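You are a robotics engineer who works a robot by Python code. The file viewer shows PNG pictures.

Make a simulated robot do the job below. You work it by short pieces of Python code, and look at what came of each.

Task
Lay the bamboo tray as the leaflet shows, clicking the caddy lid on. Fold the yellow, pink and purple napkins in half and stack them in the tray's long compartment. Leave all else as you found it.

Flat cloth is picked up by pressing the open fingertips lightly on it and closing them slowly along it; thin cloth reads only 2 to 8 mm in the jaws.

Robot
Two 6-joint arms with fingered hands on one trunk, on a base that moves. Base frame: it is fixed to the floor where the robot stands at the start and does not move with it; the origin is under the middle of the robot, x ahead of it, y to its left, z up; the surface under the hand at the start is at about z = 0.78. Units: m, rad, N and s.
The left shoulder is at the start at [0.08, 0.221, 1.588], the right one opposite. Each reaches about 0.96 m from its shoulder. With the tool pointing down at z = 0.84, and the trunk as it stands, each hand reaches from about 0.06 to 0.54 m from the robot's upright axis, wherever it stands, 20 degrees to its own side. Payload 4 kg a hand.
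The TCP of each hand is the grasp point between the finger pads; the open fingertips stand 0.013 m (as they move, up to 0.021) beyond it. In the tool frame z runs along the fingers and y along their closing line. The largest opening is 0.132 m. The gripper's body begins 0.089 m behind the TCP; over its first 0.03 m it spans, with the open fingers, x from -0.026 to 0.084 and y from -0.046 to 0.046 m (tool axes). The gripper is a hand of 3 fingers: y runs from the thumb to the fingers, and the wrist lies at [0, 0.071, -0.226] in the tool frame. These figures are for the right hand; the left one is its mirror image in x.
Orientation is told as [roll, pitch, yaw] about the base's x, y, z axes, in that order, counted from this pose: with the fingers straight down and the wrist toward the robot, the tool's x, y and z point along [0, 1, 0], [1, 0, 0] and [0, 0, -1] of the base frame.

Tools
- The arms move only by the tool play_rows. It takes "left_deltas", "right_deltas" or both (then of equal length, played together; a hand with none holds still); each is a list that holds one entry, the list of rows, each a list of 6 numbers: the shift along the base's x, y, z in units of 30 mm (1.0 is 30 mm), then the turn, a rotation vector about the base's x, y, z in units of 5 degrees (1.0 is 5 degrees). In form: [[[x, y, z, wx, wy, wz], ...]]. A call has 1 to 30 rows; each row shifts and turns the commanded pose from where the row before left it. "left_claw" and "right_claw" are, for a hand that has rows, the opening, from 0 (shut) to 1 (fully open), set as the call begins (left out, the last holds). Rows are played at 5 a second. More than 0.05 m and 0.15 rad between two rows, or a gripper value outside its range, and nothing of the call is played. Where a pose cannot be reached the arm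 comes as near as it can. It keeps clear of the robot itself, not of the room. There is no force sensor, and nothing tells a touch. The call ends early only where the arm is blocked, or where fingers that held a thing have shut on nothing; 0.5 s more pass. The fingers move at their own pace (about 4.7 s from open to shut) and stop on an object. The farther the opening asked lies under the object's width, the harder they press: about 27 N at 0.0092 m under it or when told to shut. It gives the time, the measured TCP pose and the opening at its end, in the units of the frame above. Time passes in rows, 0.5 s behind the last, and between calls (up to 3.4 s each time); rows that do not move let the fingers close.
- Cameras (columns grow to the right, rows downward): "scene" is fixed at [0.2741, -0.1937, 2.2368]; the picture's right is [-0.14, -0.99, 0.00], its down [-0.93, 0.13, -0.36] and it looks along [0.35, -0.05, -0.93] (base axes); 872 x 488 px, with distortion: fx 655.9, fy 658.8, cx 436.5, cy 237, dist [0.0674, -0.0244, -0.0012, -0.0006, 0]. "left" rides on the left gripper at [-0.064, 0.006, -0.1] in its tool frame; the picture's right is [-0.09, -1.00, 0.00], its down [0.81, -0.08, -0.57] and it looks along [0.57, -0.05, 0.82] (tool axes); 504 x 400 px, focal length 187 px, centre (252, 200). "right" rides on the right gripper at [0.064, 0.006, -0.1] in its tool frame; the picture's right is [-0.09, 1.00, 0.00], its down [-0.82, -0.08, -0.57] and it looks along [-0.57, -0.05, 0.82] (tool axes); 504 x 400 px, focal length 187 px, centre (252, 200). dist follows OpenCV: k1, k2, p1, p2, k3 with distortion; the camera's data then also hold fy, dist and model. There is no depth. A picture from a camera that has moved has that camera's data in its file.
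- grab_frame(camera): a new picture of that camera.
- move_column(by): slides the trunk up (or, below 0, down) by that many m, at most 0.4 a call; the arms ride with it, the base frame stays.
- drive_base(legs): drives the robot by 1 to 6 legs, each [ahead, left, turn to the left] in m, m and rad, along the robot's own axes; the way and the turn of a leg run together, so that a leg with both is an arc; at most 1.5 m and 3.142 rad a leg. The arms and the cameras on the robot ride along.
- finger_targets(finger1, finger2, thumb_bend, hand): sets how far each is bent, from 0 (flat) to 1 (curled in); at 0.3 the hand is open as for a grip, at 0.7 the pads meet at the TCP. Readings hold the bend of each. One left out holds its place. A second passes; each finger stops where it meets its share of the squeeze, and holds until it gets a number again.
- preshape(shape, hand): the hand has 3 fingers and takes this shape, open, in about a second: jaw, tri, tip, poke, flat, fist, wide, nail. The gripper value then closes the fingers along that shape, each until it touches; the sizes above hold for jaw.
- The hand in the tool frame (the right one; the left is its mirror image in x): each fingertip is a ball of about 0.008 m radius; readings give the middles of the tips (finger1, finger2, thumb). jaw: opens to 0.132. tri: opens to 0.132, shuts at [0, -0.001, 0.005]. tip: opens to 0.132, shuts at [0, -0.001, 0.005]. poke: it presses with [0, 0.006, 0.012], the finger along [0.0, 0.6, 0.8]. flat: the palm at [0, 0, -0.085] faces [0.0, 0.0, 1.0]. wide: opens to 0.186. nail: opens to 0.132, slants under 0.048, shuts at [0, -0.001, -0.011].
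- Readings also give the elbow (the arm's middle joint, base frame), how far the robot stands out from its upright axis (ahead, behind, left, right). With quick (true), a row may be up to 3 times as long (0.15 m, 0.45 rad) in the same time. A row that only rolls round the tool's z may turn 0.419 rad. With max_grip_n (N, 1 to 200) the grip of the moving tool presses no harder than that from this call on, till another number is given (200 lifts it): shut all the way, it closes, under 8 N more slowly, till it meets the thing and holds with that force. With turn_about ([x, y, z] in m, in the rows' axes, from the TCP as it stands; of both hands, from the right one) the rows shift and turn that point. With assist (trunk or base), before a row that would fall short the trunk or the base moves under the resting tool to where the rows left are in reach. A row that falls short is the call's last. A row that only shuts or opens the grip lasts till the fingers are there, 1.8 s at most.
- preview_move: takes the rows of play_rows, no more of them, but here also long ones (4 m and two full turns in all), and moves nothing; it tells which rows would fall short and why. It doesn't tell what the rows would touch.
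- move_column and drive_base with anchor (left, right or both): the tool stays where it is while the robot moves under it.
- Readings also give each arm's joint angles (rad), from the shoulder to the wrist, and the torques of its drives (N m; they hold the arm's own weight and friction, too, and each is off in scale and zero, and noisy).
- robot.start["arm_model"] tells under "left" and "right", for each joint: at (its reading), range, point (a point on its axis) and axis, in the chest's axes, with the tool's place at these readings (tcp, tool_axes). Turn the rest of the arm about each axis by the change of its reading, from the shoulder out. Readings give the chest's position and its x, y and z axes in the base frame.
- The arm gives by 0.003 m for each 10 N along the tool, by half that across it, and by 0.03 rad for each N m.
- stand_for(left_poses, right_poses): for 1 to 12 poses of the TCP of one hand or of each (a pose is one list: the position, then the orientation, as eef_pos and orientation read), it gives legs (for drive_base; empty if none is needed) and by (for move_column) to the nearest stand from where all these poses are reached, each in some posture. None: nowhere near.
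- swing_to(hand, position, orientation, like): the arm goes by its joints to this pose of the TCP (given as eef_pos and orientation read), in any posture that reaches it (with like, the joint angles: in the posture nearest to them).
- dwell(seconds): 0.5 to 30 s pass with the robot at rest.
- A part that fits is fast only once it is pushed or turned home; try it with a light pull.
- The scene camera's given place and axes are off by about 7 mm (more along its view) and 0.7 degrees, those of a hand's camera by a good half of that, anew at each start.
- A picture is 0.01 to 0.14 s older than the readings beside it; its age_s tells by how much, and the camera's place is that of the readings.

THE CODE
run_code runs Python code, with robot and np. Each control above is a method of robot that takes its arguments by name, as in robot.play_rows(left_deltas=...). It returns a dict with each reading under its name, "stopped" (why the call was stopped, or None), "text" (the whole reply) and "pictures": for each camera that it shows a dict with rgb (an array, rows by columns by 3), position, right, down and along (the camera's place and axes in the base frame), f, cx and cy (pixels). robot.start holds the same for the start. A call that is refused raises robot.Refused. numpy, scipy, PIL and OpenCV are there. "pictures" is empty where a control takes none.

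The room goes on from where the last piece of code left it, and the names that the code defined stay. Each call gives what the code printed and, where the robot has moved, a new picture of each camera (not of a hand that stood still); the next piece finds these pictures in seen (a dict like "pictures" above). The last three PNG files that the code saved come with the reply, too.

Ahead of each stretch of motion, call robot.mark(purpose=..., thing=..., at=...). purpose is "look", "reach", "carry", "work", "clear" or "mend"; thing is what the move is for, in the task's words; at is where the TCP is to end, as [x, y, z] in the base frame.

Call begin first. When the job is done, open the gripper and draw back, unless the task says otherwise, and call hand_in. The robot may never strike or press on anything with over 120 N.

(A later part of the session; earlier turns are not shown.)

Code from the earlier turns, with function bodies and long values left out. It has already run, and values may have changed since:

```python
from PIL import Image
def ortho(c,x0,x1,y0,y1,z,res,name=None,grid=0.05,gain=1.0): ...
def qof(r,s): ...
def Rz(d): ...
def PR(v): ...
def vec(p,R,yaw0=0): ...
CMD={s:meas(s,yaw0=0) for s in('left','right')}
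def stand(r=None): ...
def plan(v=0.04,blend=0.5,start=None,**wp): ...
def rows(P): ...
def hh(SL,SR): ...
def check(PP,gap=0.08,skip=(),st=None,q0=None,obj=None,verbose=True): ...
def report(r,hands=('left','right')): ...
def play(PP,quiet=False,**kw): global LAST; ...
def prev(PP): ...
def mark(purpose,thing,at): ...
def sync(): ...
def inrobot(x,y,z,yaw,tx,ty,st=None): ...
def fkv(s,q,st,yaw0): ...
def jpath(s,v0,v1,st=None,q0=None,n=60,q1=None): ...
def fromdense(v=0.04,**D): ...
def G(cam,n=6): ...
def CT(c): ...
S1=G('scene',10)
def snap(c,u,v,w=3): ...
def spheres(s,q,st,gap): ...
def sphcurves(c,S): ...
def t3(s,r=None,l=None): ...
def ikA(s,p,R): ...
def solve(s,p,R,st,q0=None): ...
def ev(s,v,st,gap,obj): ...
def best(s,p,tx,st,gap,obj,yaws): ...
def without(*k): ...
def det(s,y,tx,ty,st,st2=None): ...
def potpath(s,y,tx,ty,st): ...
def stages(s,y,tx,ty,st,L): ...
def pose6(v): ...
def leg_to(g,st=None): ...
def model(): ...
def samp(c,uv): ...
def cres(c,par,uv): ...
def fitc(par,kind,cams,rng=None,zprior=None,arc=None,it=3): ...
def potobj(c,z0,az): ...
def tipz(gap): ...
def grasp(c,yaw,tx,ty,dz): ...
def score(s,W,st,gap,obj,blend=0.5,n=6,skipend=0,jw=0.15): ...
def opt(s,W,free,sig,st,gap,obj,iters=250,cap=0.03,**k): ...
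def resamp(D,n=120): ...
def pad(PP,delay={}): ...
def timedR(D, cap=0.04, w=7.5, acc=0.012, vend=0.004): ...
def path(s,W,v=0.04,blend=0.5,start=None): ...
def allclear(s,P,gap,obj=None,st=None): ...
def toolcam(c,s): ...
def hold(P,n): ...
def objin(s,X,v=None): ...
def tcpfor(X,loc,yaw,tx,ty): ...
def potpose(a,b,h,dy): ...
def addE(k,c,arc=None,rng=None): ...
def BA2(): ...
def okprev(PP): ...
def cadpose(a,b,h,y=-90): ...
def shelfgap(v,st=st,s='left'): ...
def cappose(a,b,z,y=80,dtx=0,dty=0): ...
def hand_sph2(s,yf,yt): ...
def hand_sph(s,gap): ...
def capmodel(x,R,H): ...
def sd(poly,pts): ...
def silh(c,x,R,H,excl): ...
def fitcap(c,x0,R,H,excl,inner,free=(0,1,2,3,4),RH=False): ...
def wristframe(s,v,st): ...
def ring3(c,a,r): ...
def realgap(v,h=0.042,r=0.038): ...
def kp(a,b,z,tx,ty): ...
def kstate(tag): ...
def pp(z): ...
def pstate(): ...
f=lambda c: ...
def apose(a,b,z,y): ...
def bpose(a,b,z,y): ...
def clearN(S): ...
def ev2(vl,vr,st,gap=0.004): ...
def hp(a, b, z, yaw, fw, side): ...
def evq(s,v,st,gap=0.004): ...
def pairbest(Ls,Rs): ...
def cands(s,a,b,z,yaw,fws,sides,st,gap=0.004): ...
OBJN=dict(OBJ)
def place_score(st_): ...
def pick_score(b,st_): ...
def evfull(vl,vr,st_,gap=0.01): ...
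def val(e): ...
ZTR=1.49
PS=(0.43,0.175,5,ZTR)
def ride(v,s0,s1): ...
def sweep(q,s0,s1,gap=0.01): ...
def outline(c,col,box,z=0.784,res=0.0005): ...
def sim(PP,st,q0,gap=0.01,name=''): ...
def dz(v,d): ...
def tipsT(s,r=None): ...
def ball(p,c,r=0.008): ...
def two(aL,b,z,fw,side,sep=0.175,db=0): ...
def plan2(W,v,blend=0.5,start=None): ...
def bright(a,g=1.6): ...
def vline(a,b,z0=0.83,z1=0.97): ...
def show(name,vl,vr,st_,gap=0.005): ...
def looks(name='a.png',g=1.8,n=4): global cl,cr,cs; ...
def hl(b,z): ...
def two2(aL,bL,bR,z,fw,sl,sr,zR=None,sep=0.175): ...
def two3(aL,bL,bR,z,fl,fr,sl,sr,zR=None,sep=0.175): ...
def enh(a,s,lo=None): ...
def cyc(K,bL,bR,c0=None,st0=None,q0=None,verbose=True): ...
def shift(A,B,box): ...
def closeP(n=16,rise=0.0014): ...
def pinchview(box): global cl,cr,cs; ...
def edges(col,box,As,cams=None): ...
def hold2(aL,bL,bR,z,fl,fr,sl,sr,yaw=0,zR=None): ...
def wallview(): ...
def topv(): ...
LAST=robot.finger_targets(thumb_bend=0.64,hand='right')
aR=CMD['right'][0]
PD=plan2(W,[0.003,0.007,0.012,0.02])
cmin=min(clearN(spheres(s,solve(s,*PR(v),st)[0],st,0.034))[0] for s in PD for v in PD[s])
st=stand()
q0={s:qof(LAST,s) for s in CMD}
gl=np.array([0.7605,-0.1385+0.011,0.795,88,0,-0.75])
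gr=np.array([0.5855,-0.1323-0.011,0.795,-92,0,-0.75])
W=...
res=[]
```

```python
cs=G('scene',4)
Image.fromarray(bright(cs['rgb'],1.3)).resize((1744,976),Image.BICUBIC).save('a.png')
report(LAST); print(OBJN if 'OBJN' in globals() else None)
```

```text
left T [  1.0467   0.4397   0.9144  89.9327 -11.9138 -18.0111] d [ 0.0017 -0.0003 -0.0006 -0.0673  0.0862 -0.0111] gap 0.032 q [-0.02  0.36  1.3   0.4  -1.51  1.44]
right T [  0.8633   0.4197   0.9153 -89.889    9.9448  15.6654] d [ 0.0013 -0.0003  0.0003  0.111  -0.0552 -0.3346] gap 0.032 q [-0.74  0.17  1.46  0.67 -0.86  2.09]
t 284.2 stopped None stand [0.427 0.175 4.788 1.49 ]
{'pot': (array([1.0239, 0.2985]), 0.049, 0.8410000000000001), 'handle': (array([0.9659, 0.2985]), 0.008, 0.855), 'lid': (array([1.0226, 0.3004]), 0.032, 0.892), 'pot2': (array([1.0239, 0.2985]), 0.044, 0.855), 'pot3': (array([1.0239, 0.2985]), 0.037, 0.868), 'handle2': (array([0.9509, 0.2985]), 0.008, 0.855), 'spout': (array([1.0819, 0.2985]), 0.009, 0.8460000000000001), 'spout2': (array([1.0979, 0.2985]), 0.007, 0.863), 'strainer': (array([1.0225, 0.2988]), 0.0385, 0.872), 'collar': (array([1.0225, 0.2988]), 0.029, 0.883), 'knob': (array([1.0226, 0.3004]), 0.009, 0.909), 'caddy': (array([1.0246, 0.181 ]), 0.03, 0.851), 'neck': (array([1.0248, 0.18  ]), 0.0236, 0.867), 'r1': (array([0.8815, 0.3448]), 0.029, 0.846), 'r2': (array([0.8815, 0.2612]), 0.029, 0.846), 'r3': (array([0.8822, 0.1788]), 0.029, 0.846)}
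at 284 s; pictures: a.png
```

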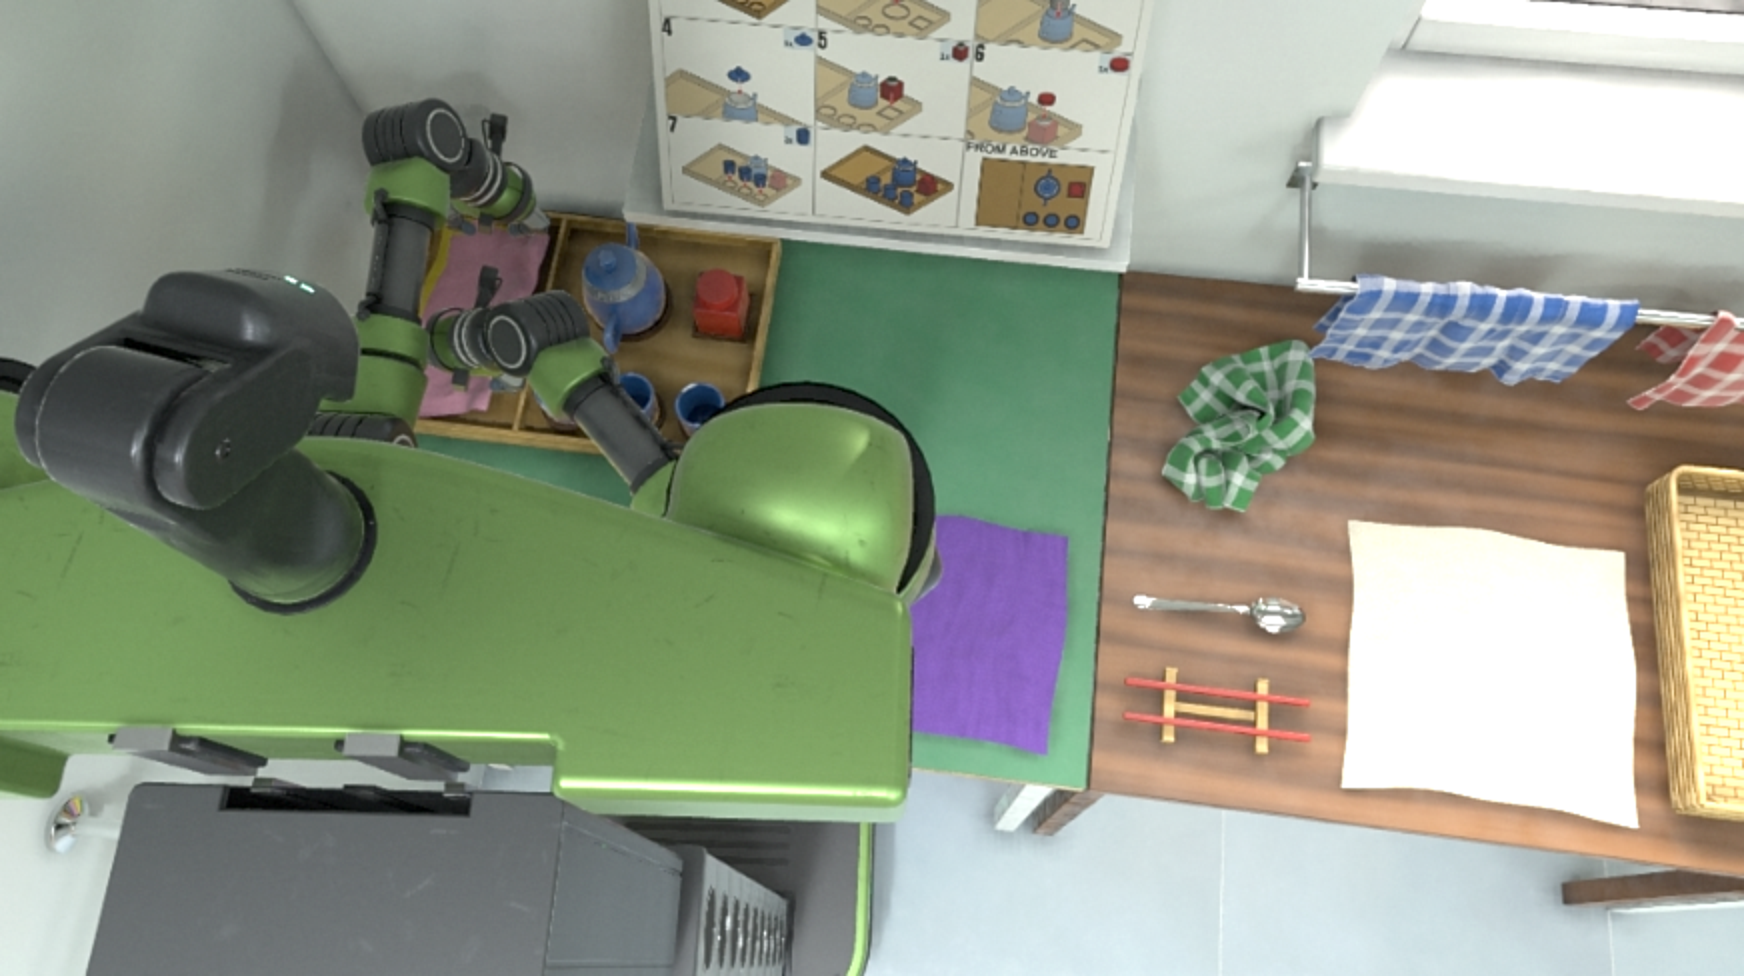

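```python
st0=stand(); q0={s:qof(LAST,s) for s in CMD}
def corners(st):
    return np.array([np.r_[st[:2]]+(Rz(st[2])@[x,y,0])[:2] for x in (0.29,-0.29) for y in (0.25,-0.25)]).round(3).tolist()
for mid,goal in [((0.23,0.14,4,1.49),(0.20,-0.06,0,1.49)),((0.22,0.12,3,1.49),(0.21,-0.04,0,1.49)),((0.24,0.1,2,1.49),(0.21,-0.04,0,1.49))]:
    print(mid,goal,sweep(q0,st0,mid,0.032),sweep(q0,mid,goal,0.032),corners(mid)[:2],corners(goal)[:2])
    stv={s:ride(CMD[s],st0,goal) for s in CMD}; print({s:stv[s].round(3).tolist() for s in stv})
    W=[(dz(gl,0.06),dz(gr,0.06)),(dz(gl,0.004),dz(gr,0.004))]
    PP=plan2(W,[0.04,0.015],start=stv); q=sim(PP,goal,q0,0.087)
    print(evfull(gl,gr,goal,0.087))
```

```text
(0.23, 0.14, 4, 1.49) (0.2, -0.06, 0, 1.49) (np.float64(0.03644541660342683), 'back', 'left', np.float64(0.0)) (np.float64(0.049628985097587695), 'r1', 'left', np.float64(0.17)) [[0.502, 0.41], [0.537, -0.089]] [[0.49, 0.19], [0.49, -0.31]]
{'left': [0.838, 0.152, 0.915, 85.212, -12.0, -18.0], 'right': [0.654, 0.148, 0.915, -94.788, 10.0, 16.0]}
 rows 15 l clr 0.060 table@15 jm 0.50 err 0.0001 dq 0.10 | r clr 0.060 table@15 jm 0.64 err 0.0002 dq 0.07 hh 0.038@0
{'env': np.float64(0.056), 'jm': np.float64(0.54), 'hh': np.float64(0.053)}
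(0.22, 0.12, 3, 1.49) (0.21, -0.04, 0, 1.49) (np.float64(0.03644541660342683), 'back', 'left', np.float64(0.0)) (np.float64(0.049696959977973736), 'r3', 'left', np.float64(0.83)) [[0.497, 0.385], [0.523, -0.114]] [[0.5, 0.21], [0.5, -0.29]]
{'left': [0.848, 0.172, 0.915, 85.212, -12.0, -18.0], 'right': [0.664, 0.168, 0.915, -94.788, 10.0, 16.0]}
 rows 15 l clr 0.053 r3@0 jm 0.50 err 0.0001 dq 0.10 | r clr 0.060 table@15 jm 0.60 err 0.0002 dq 0.08 hh 0.038@0
{'env': np.float64(0.056), 'jm': np.float64(0.54), 'hh': np.float64(0.053)}
(0.24, 0.1, 2, 1.49) (0.21, -0.04, 0, 1.49) (np.float64(0.03644541660342683), 'back', 'left', np.float64(0.0)) (np.float64(0.049566999702460375), 'r2', 'left', np.float64(0.33)) [[0.521, 0.36], [0.539, -0.14]] [[0.5, 0.21], [0.5, -0.29]]
{'left': [0.848, 0.172, 0.915, 85.212, -12.0, -18.0], 'right': [0.664, 0.168, 0.915, -94.788, 10.0, 16.0]}
 rows 15 l clr 0.053 r3@0 jm 0.50 err 0.0001 dq 0.10 | r clr 0.060 table@15 jm 0.60 err 0.0002 dq 0.08 hh 0.038@0
{'env': np.float64(0.056), 'jm': np.float64(0.54), 'hh': np.float64(0.053)}
at 284 s; pictures: none, as the robot has not moved
```

```python
mid=(0.21,0.13,3,1.49); goal=(0.19,-0.06,0,1.49)
print(sweep(q0,st0,mid,0.032),sweep(q0,mid,goal,0.032),evfull(gl,gr,goal,0.087))
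e=evfull(gl,gr,goal,0.087)
assert e['jm']>0.35
legs=[leg_to(mid,st0),leg_to(goal,mid)]; print(legs)
mark('reach','purple napkin',gl)
LAST=robot.drive_base(legs=legs); sync(); report(LAST)
cs=G('scene',4); Image.fromarray(bright(cs['rgb'],1.3)).resize((1744,976),Image.BICUBIC).save('a.png')
```

```text
(np.float64(0.03644541660342683), 'back', 'left', np.float64(0.0)) (np.float64(0.05135508551830034), 'r1', 'left', np.float64(0.0)) {'env': np.float64(0.056), 'jm': np.float64(0.41), 'hh': np.float64(0.053)}
[[-0.21992960989122218, -0.03021329608387262, -0.03120352248333654], [-0.024969618898091763, -0.18943299125852844, -0.05235987755982989]]
left T [  0.8289   0.1525   0.9143  85.0625 -11.9138 -18.0111] d [0. 0. 0. 0. 0. 0.] gap 0.032 q [-0.02  0.36  1.3   0.4  -1.51  1.44]
right T [  0.645    0.1481   0.9149 -94.8682   9.8294  15.7787] d [0. 0. 0. 0. 0. 0.] gap 0.032 q [-0.74  0.18  1.46  0.68 -0.86  2.09]
t 287.8 stopped None stand [ 0.189 -0.058 -0.14   1.49 ]
at 288 s; pictures: scene, right, left, a.png
```

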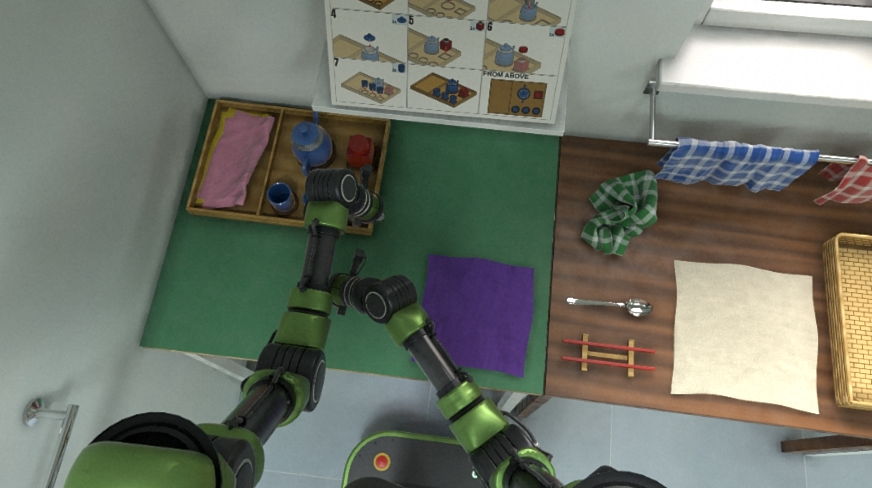

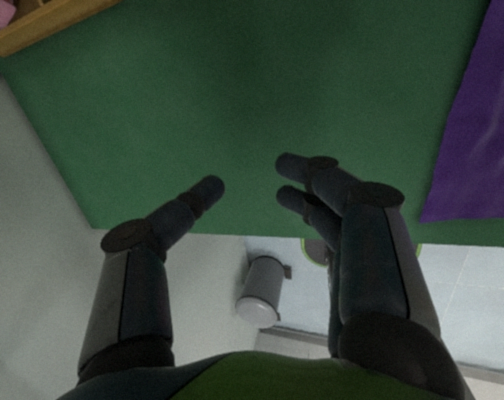

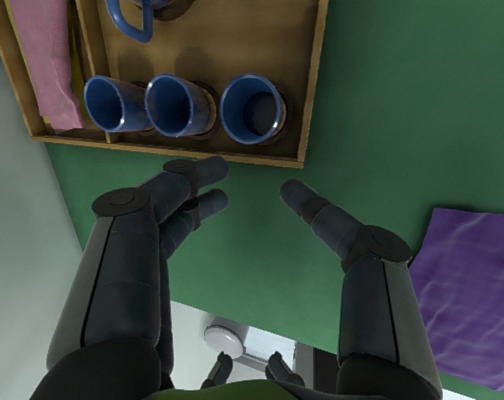

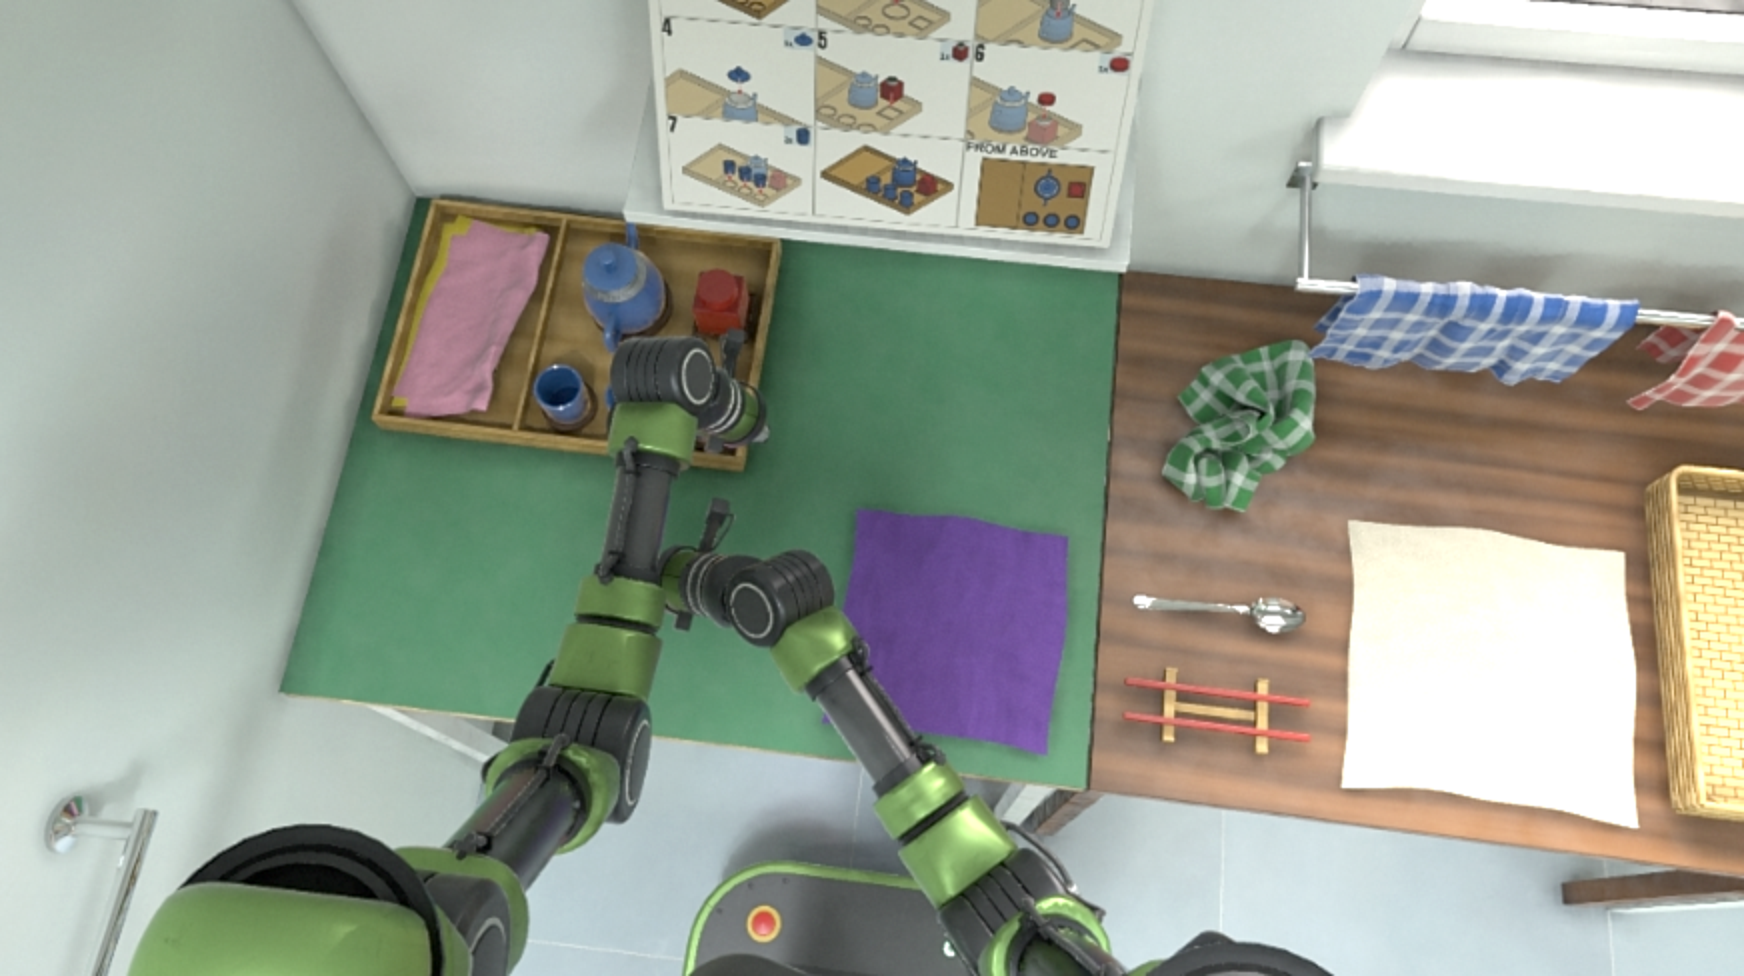

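```python
cs=G('scene',12); cl=G('left',6); cr=G('right',6)
A=ortho(CT(cs),0.81,1.15,0.36,0.60,0.80,0.0004,grid=0.05,gain=1.6)
box=(0.5,0.84,-0.29,0.03)
B=ortho(CT(cs),*box,0.783,0.0004,grid=0.05,gain=1.6)
h=min(len(A),len(B)); Image.fromarray(np.hstack([A[:h],B[:h]])).save('c.png')
edges('pur',box,[0.555,0.585,0.62,0.67,0.72,0.76,0.79],cams=(cs,))
c1=S1 if 'name' in S1 else dict(S1,name='scene')
edges('pur',box,[0.555,0.585,0.62,0.67,0.72,0.76,0.79],cams=(c1,))
```

```text
scene 0.555: -0.0970 -0.2540 mid -0.1755 | 0.585: -0.0715 -0.2560 mid -0.1638 | 0.620: -0.0460 -0.2590 mid -0.1525 | 0.670: -0.0135 -0.2650 mid -0.1393 | 0.720: -0.0155 -0.2640 mid -0.1398 | 0.760: -0.0150 -0.2615 mid -0.1382 | 0.790: -0.0130 -0.2585 mid -0.1357
scene 0.555: -0.0070 -0.2540 mid -0.1305 | 0.585: -0.0090 -0.2555 mid -0.1323 | 0.620: -0.0100 -0.2595 mid -0.1347 | 0.670: -0.0115 -0.2650 mid -0.1383 | 0.720: -0.0160 -0.2640 mid -0.1400 | 0.760: -0.0150 -0.2615 mid -0.1382 | 0.790: -0.0130 -0.2585 mid -0.1357
at 288 s; pictures: c.png
```

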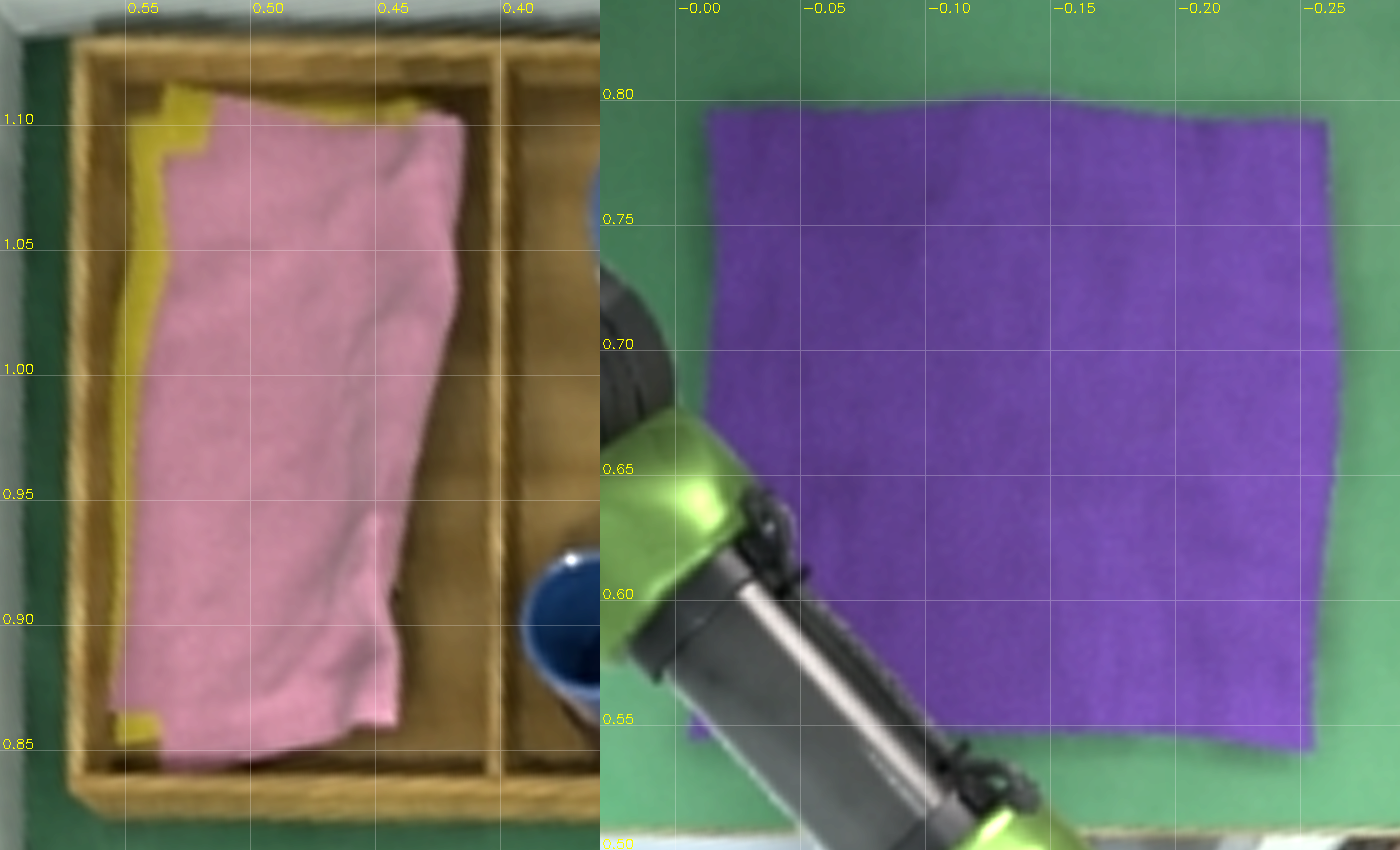

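```python
st=stand(); q0={s:qof(LAST,s) for s in CMD}
W=[(dz(gl,0.055),dz(gr,0.055)),(dz(gl,0.004),dz(gr,0.004))]
PP=plan2(W,[0.035,0.014]); sim(PP,st,q0,0.087)
for s in PP: allclear(s,PP[s],0.087)
assert okprev(PP)
mark('reach','purple napkin',gl)
play(PP,left_claw=0.66,right_claw=0.66)
T0={s:np.array(LAST[s+'_joint torques']) for s in CMD}
pinchview(box); edges('pur',box,[0.555,0.585,0.62,0.67,0.72,0.76,0.79])
```

```text
rows 15 l clr 0.060 table@15 jm 0.45 err 0.0001 dq 0.11 | r clr 0.060 table@15 jm 0.63 err 0.0002 dq 0.07 hh 0.038@0
left rows 15 jmarg 0.45 {'top': 0.003}
right rows 15 jmarg 0.63 {'top': 0.003}
left T [ 0.76   -0.128   0.7998 87.9219 -0.2292 -1.0313] d [-0.0005 -0.0005  0.0008 -0.0781 -0.2292 -0.2813] gap 0.0872 q [-0.43  0.61  0.52  0.77 -1.    1.57]
right T [  0.5858  -0.1435   0.7986 -92.3277   0.2292  -0.4011] d [ 0.0003 -0.0002 -0.0004 -0.3277  0.2292  0.3489] gap 0.0876 q [-0.21 -0.13  1.56  0.7  -1.29  1.67]
t 291.9 stopped None stand [ 0.189 -0.059 -0.14   1.49 ]
[[0.7746, -0.0774, 0.7958], [0.7494, -0.0773, 0.7953], [0.7592, -0.1803, 0.7957]] [0. 0. 0. 0. 0. 0. 0.] [0.44, 0.44, 0.44]
[[0.596, -0.1964, 0.794], [0.5714, -0.1935, 0.7945], [0.5875, -0.092, 0.7938]] [0. 0. 0. 0. 0. 0. 0.] [0.44, 0.44, 0.43]
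scene 0.555: -0.0075 -0.2030 mid -0.1053 | 0.585: -0.0095 -0.1165 mid -0.0630 | 0.620: -0.0105 -0.0955 mid -0.0530 | 0.670: -0.0120 -0.1870 mid -0.0995 | 0.720: -0.0150 -0.2645 mid -0.1397 | 0.760: -0.0520 -0.2610 mid -0.1565 | 0.790: -0.2005 -0.2585 mid -0.2295
left 0.555: 0.0010 -0.2775 mid -0.1382 | 0.585: -0.0020 -0.2715 mid -0.1367 | 0.620: -0.0095 -0.2630 mid -0.1363 | 0.670: -0.0165 -0.2450 mid -0.1308 | 0.720: -0.0585 -0.2660 mid -0.1623 | 0.760: -0.0110 -0.2650 mid -0.1380 | 0.790: -0.0085 -0.2625 mid -0.1355
right 0.555: -0.0055 -0.1965 mid -0.1010 | 0.585: -0.0065 -0.2590 mid -0.1328 | 0.620: -0.0095 -0.2615 mid -0.1355 | 0.670: -0.0335 -0.1655 mid -0.0995
at 292 s; pictures: scene, right, left, c.png
```

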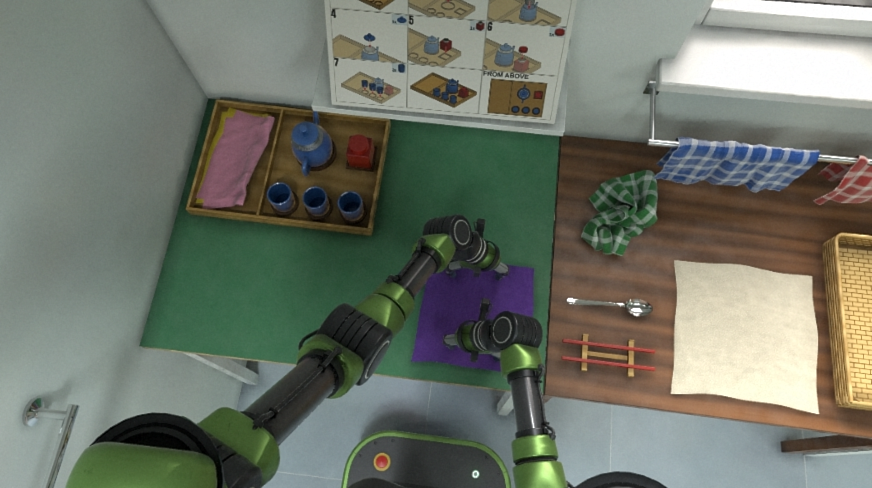

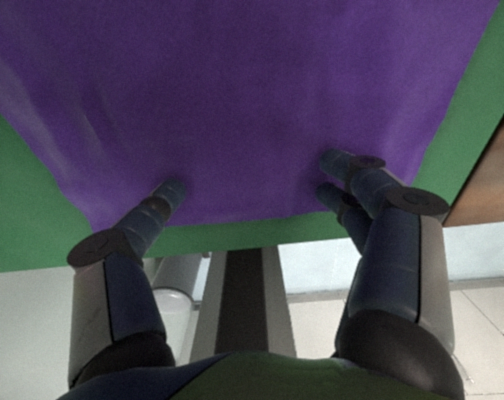

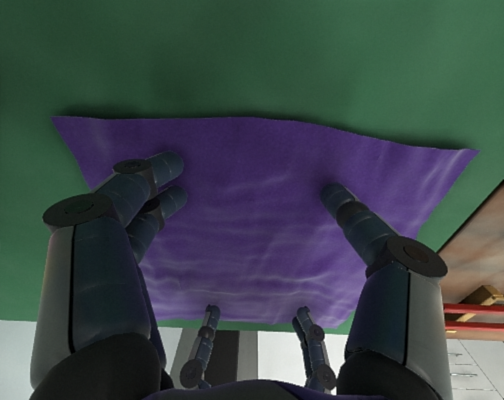

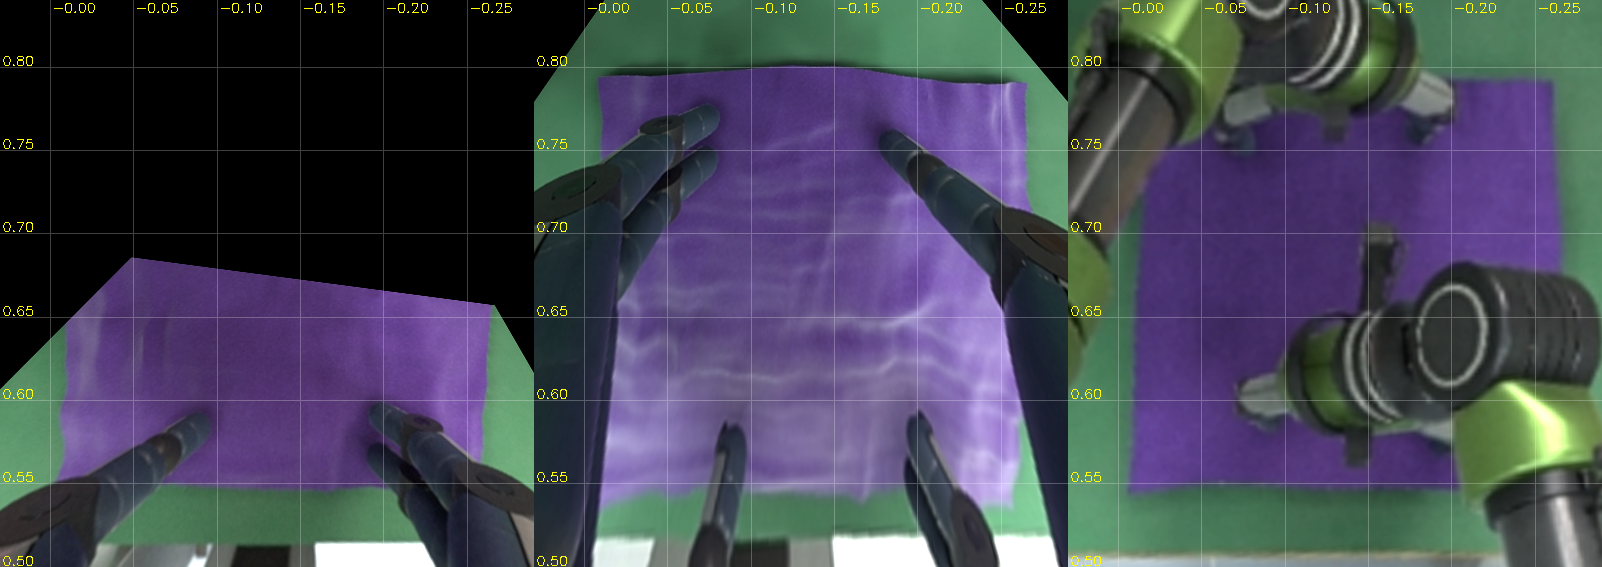

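```python
tl=dz(CMD['left'],0.7885-0.7956); tl[1]+=0.0015; tr=dz(CMD['right'],0.7885-0.7941)
PP=plan2([(tl,tr)],0.004)
PP={s:np.vstack([PP[s],PP[s][-1:]]) for s in PP}
mark('reach','purple napkin',tl)
play(PP)
for s in CMD: print(s,tipsT(s).round(4).tolist(),(LAST[s+'_joint torques']-T0[s]).round(2))
```

```text
left T [ 0.76   -0.1273  0.7941 87.6939 -0.1719 -0.6303] d [-0.0005 -0.0013  0.0022 -0.3061 -0.1719  0.1197] gap 0.0872 q [-0.42  0.65  0.43  0.8  -0.96  1.52]
right T [  0.5856  -0.1429   0.7944 -92.3275   0.2865  -0.4011] d [ 0.0001  0.0004  0.001  -0.3275  0.2865  0.3489] gap 0.0876 q [-0.21 -0.13  1.54  0.7  -1.28  1.66]
t 292.7 stopped None stand [ 0.188 -0.059 -0.14   1.49 ]
left [[0.7748, -0.0767, 0.7897], [0.7496, -0.0766, 0.7892], [0.759, -0.1796, 0.7903]] [ 0.44 -0.32 -0.04 -1.29 -0.23  0.6  -0.26]
right [[0.5958, -0.1958, 0.7898], [0.5712, -0.1929, 0.7903], [0.5873, -0.0913, 0.7896]] [ 1.22 -2.55 -0.33 -0.67 -0.19 -0.44  0.1 ]
at 293 s; pictures: scene, right, left
```

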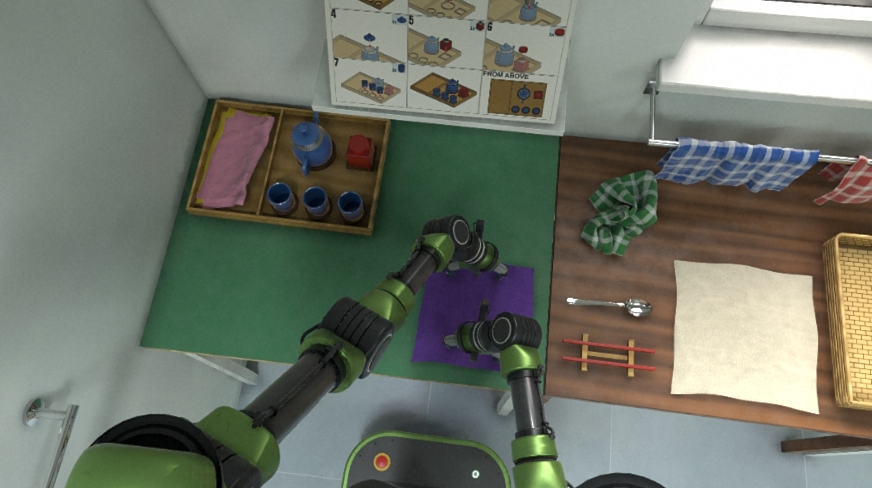

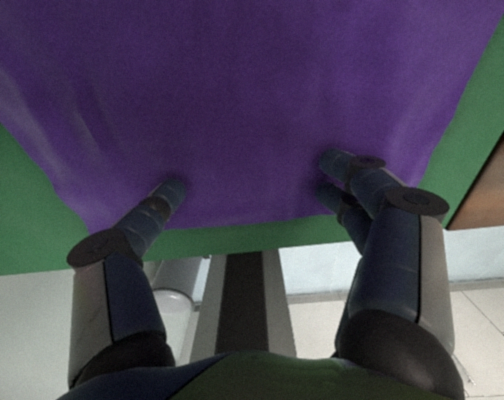

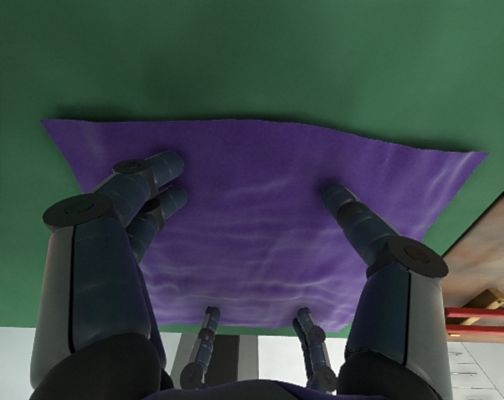

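```python
mark('work','purple napkin',CMD['left'])
PP=closeP()
play(PP,left_claw=0,right_claw=0,max_grip_n=12)
pinchview(box); edges('pur',box,[0.555,0.57,0.585,0.62,0.67,0.72,0.76,0.775,0.785])
```

```text
left T [ 0.7601 -0.1272  0.7937 87.8075 -0.2292 -0.974 ] d [-0.0004 -0.0012  0.0004 -0.1925 -0.2292 -0.224 ] gap 0.0064 q [-0.42  0.65  0.44  0.79 -0.96  1.53]
right T [  0.5856  -0.1436   0.7946 -91.8135  -0.1146  -0.6875] d [ 0.0001 -0.0003 -0.0002  0.1865 -0.1146  0.0625] gap 0.008 q [-0.21 -0.12  1.54  0.69 -1.3   1.66]
t 300.3 stopped None stand [ 0.189 -0.059 -0.14   1.49 ]
[[0.7723, -0.1297, 0.7912], [0.7483, -0.1304, 0.7911], [0.7594, -0.1436, 0.7912]] [-0.11  1.24 -0.02 -0.13 -0.03  0.25 -0.14] [0.74, 0.74, 0.63]
[[0.5975, -0.1518, 0.7923], [0.5737, -0.1434, 0.7891], [0.5855, -0.1298, 0.7921]] [ 0.73 -1.41 -0.37 -0.57  0.1  -0.36  0.07] [0.71, 0.73, 0.66]
scene 0.555: -0.0470 -0.2025 mid -0.1247 | 0.570: -0.0490 -0.2000 mid -0.1245 | 0.585: -0.0495 -0.1980 mid -0.1237 | 0.620: -0.0515 -0.0950 mid -0.0733 | 0.670: -0.0550 -0.1845 mid -0.1197 | 0.720: -0.0620 -0.2300 mid -0.1460 | 0.760: -0.0640 -0.2295 mid -0.1467 | 0.775: -0.0645 -0.2295 mid -0.1470 | 0.785: -0.0660 -0.2295 mid -0.1477
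left 0.555: -0.0355 -0.2120 mid -0.1237 | 0.570: -0.0385 -0.2170 mid -0.1278 | 0.585: -0.0420 -0.2175 mid -0.1298 | 0.620: -0.0750 -0.2235 mid -0.1492 | 0.670: -0.0860 -0.2175 mid -0.1517 | 0.720: -0.1200 -0.1690 mid -0.1445 | 0.760: -0.0620 -0.2345 mid -0.1482 | 0.775: -0.0625 -0.2415 mid -0.1520 | 0.785: -0.0620 -0.1425 mid -0.1023
right 0.555: -0.1130 -0.1860 mid -0.1495 | 0.570: -0.0490 -0.1420 mid -0.0955 | 0.585: -0.0480 -0.2165 mid -0.1323 | 0.620: -0.0510 -0.2225 mid -0.1368 | 0.670: -0.0550 -0.1565 mid -0.1058
at 300 s; pictures: scene, right, left, c.png
```

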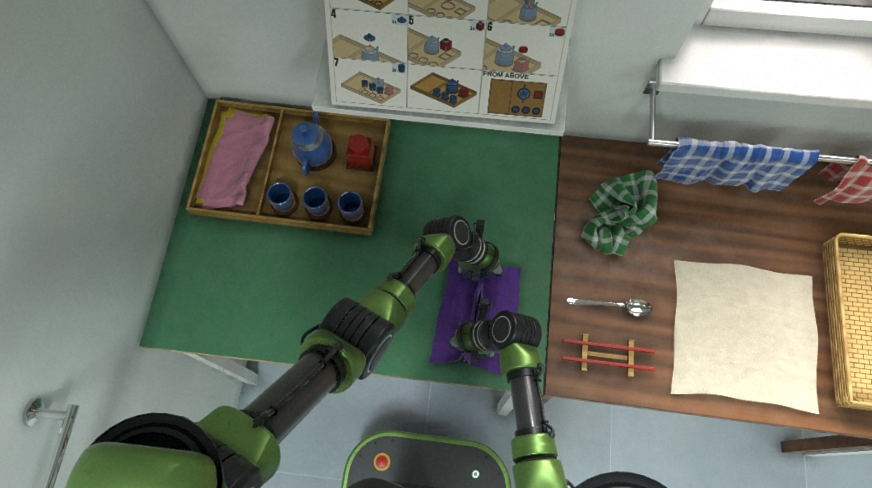

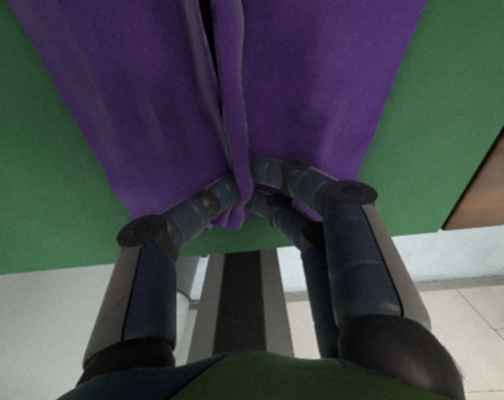

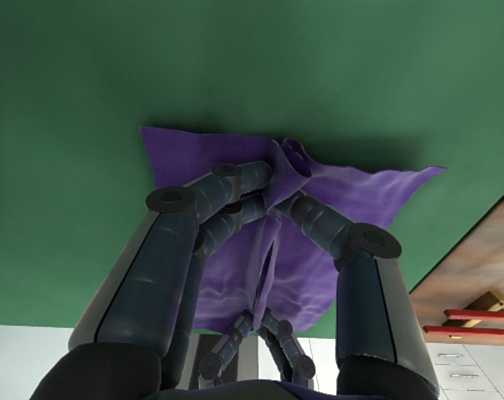

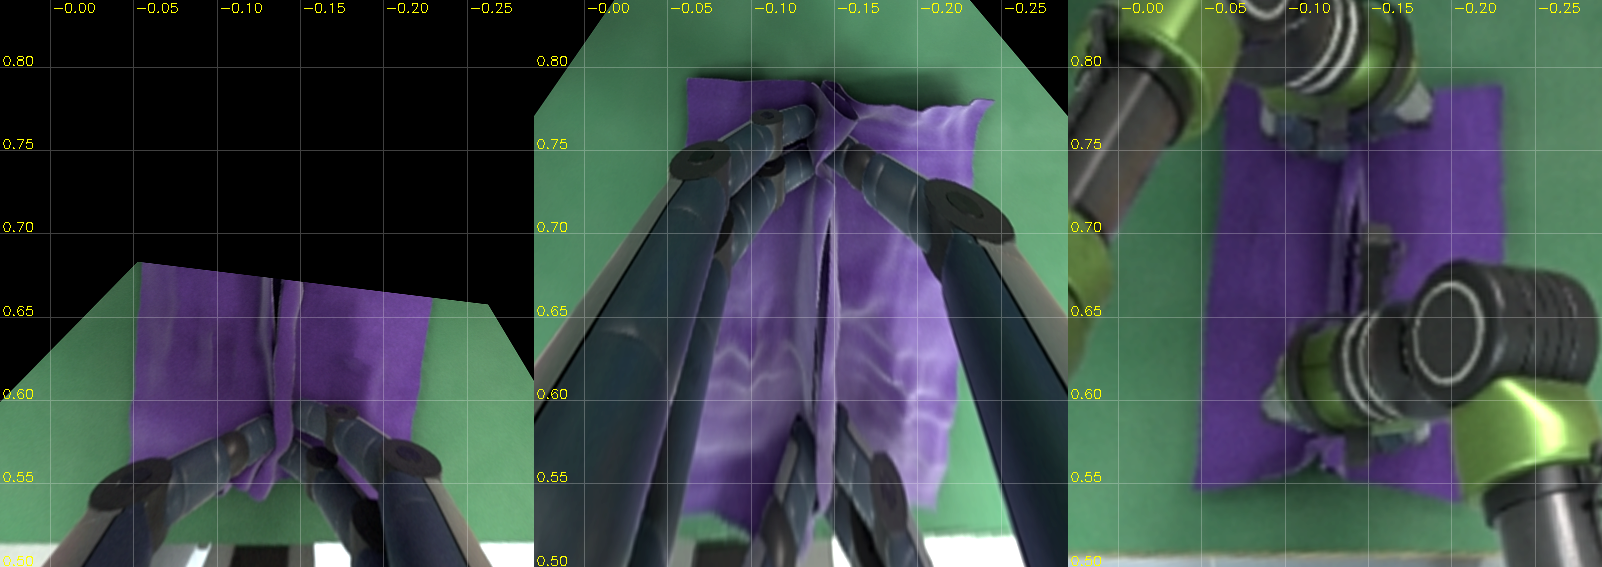

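```python
cl=G('left',10); cr=G('right',10)
a=Image.fromarray(bright(cl['rgb'][110:370,170:380],2.0)).resize((840,1040),Image.BICUBIC)
b=Image.fromarray(bright(cr['rgb'][0:260,130:340],2.2)).resize((840,1040),Image.BICUBIC)
Image.fromarray(np.hstack([np.array(a),np.array(b)])).save('a.png')
cs=G('scene',12)
ortho(CT(cs),0.52,0.82,-0.26,-0.02,0.783,0.0003,name='c.png',grid=0.02,gain=1.8);
```

```text
at 300 s; pictures: a.png, c.png
```

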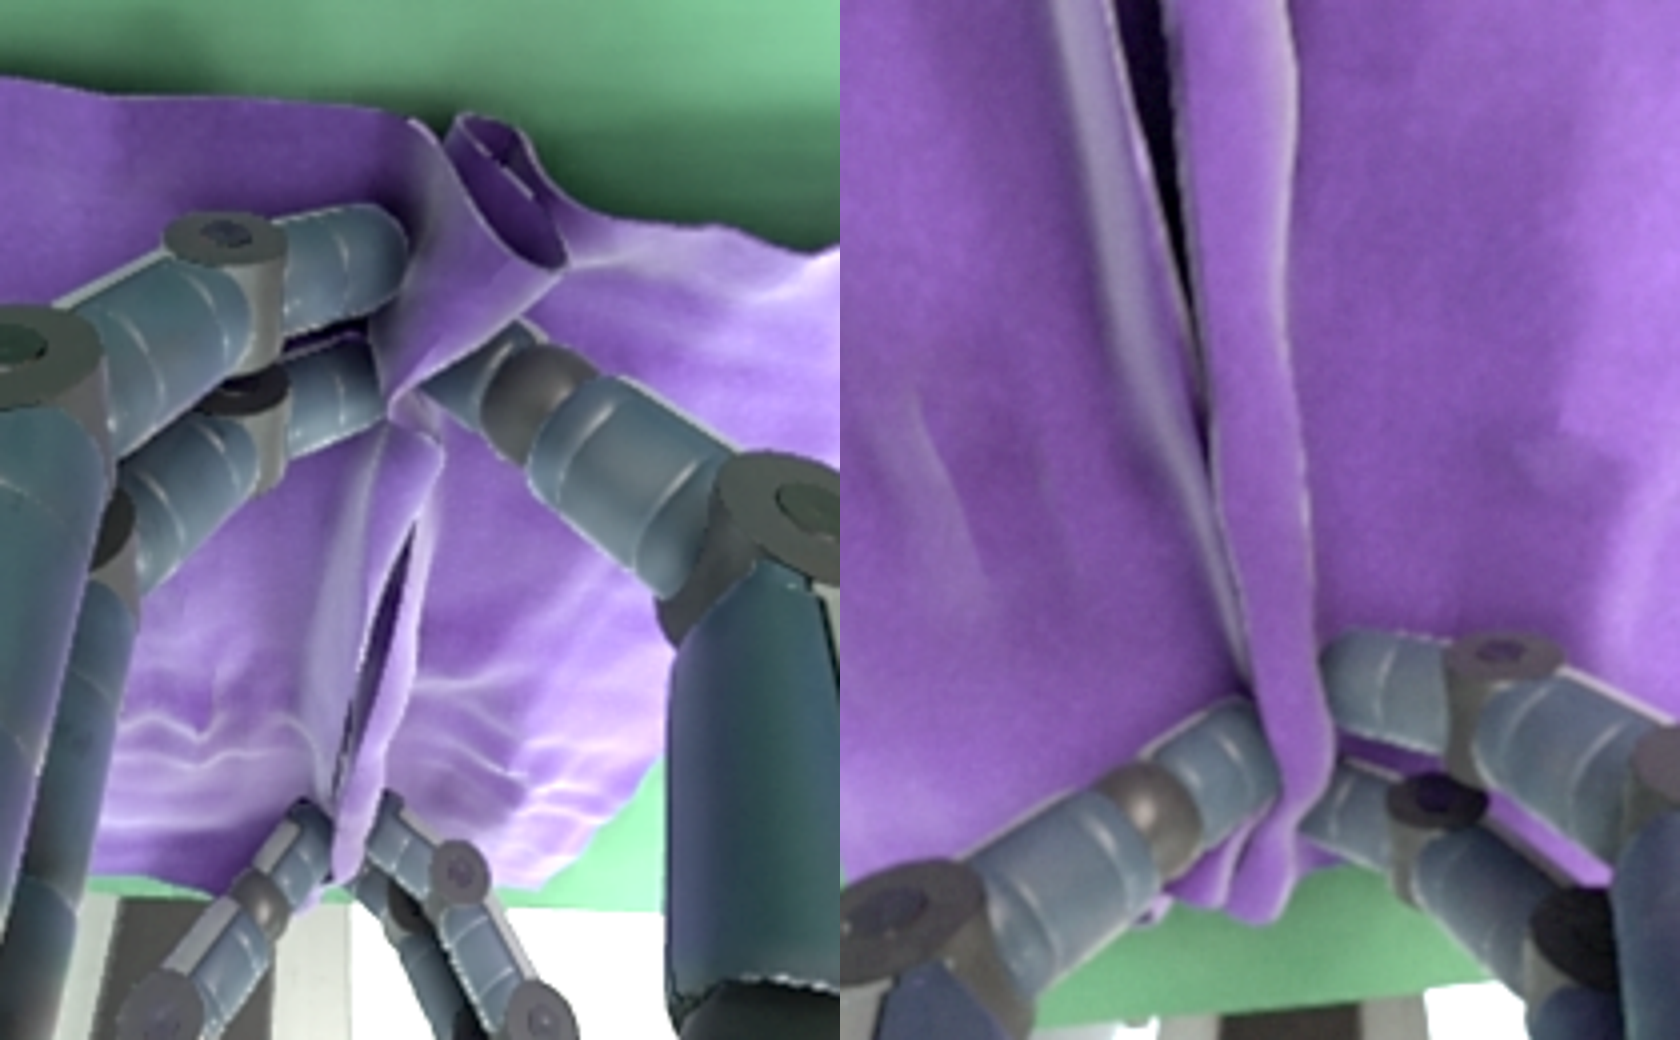

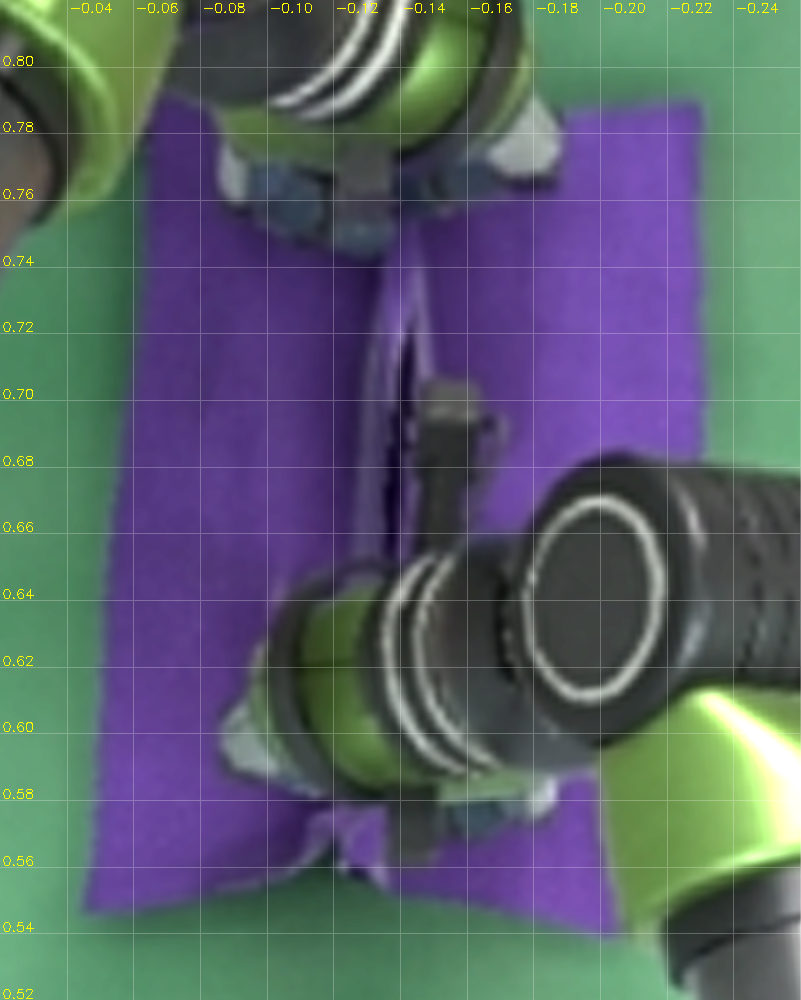

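```python
mark('mend','purple napkin',CMD['left'])
zz=[0,-0.001,-0.0016,-0.0016,-0.0016,-0.0016,-0.0015,-0.0014,-0.0014]
PP={s:np.array([dz(CMD[s],d) for d in zz]) for s in CMD}
play(PP,left_claw=0.5,right_claw=0.5)
pinchview(box); edges('pur',box,[0.555,0.57,0.585,0.62,0.67,0.72,0.76,0.775,0.785])
Image.fromarray(bright(np.hstack([cl['rgb'],cr['rgb']]),2.0)).resize((1764,700),Image.BICUBIC).save('a.png')
```

```text
left T [ 0.7611 -0.1269  0.7939 87.9213 -0.2864 -1.0886] d [ 0.0006 -0.0009  0.002  -0.0787 -0.2864 -0.3386] gap 0.0452 q [-0.42  0.65  0.43  0.79 -0.96  1.52]
right T [  0.5856  -0.1431   0.7941 -91.8137  -0.1146  -0.8021] d [ 0.0001  0.0002  0.0007  0.1863 -0.1146 -0.0521] gap 0.0452 q [-0.22 -0.12  1.53  0.69 -1.29  1.66]
t 302.5 stopped None stand [ 0.188 -0.059 -0.14   1.49 ]
[[0.7741, -0.0937, 0.7893], [0.7505, -0.0934, 0.7892], [0.7611, -0.1526, 0.7899]] [-0.64 -1.1   0.47 -1.35 -0.01  0.07 -0.09] [0.54, 0.55, 0.59]
[[0.5965, -0.1737, 0.7906], [0.5729, -0.1774, 0.7895], [0.5862, -0.116, 0.7905]] [ 0.43  0.01 -0.59  0.12  0.32 -0.09 -0.02] [0.57, 0.54, 0.58]
scene 0.555: -0.0300 -0.2015 mid -0.1158 | 0.570: -0.0305 -0.1890 mid -0.1098 | 0.585: -0.0305 -0.0955 mid -0.0630 | 0.620: -0.0300 -0.0940 mid -0.0620 | 0.670: -0.0305 -0.1835 mid -0.1070 | 0.720: -0.0335 -0.2415 mid -0.1375 | 0.760: -0.0515 -0.2390 mid -0.1453 | 0.775: -0.1925 -0.2385 mid -0.2155 | 0.785: -0.1915 -0.2380 mid -0.2147
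left 0.555: -0.0115 -0.2265 mid -0.1190 | 0.570: -0.0145 -0.2340 mid -0.1242 | 0.585: -0.0165 -0.2335 mid -0.1250 | 0.620: -0.0215 -0.2385 mid -0.1300 | 0.670: -0.0385 -0.2270 mid -0.1328 | 0.720: -0.0760 -0.1795 mid -0.1278 | 0.760: -0.0295 -0.2425 mid -0.1360 | 0.775: -0.0285 -0.2425 mid -0.1355 | 0.785: -0.0275 -0.2445 mid -0.1360
right 0.555: -0.0985 -0.1805 mid -0.1395 | 0.570: -0.0310 -0.1705 mid -0.1008 | 0.585: -0.0280 -0.2325 mid -0.1303 | 0.620: -0.0300 -0.2365 mid -0.1333 | 0.670: -0.0410 -0.1550 mid -0.0980
at 302 s; pictures: scene, right, left, c.png, a.png
```

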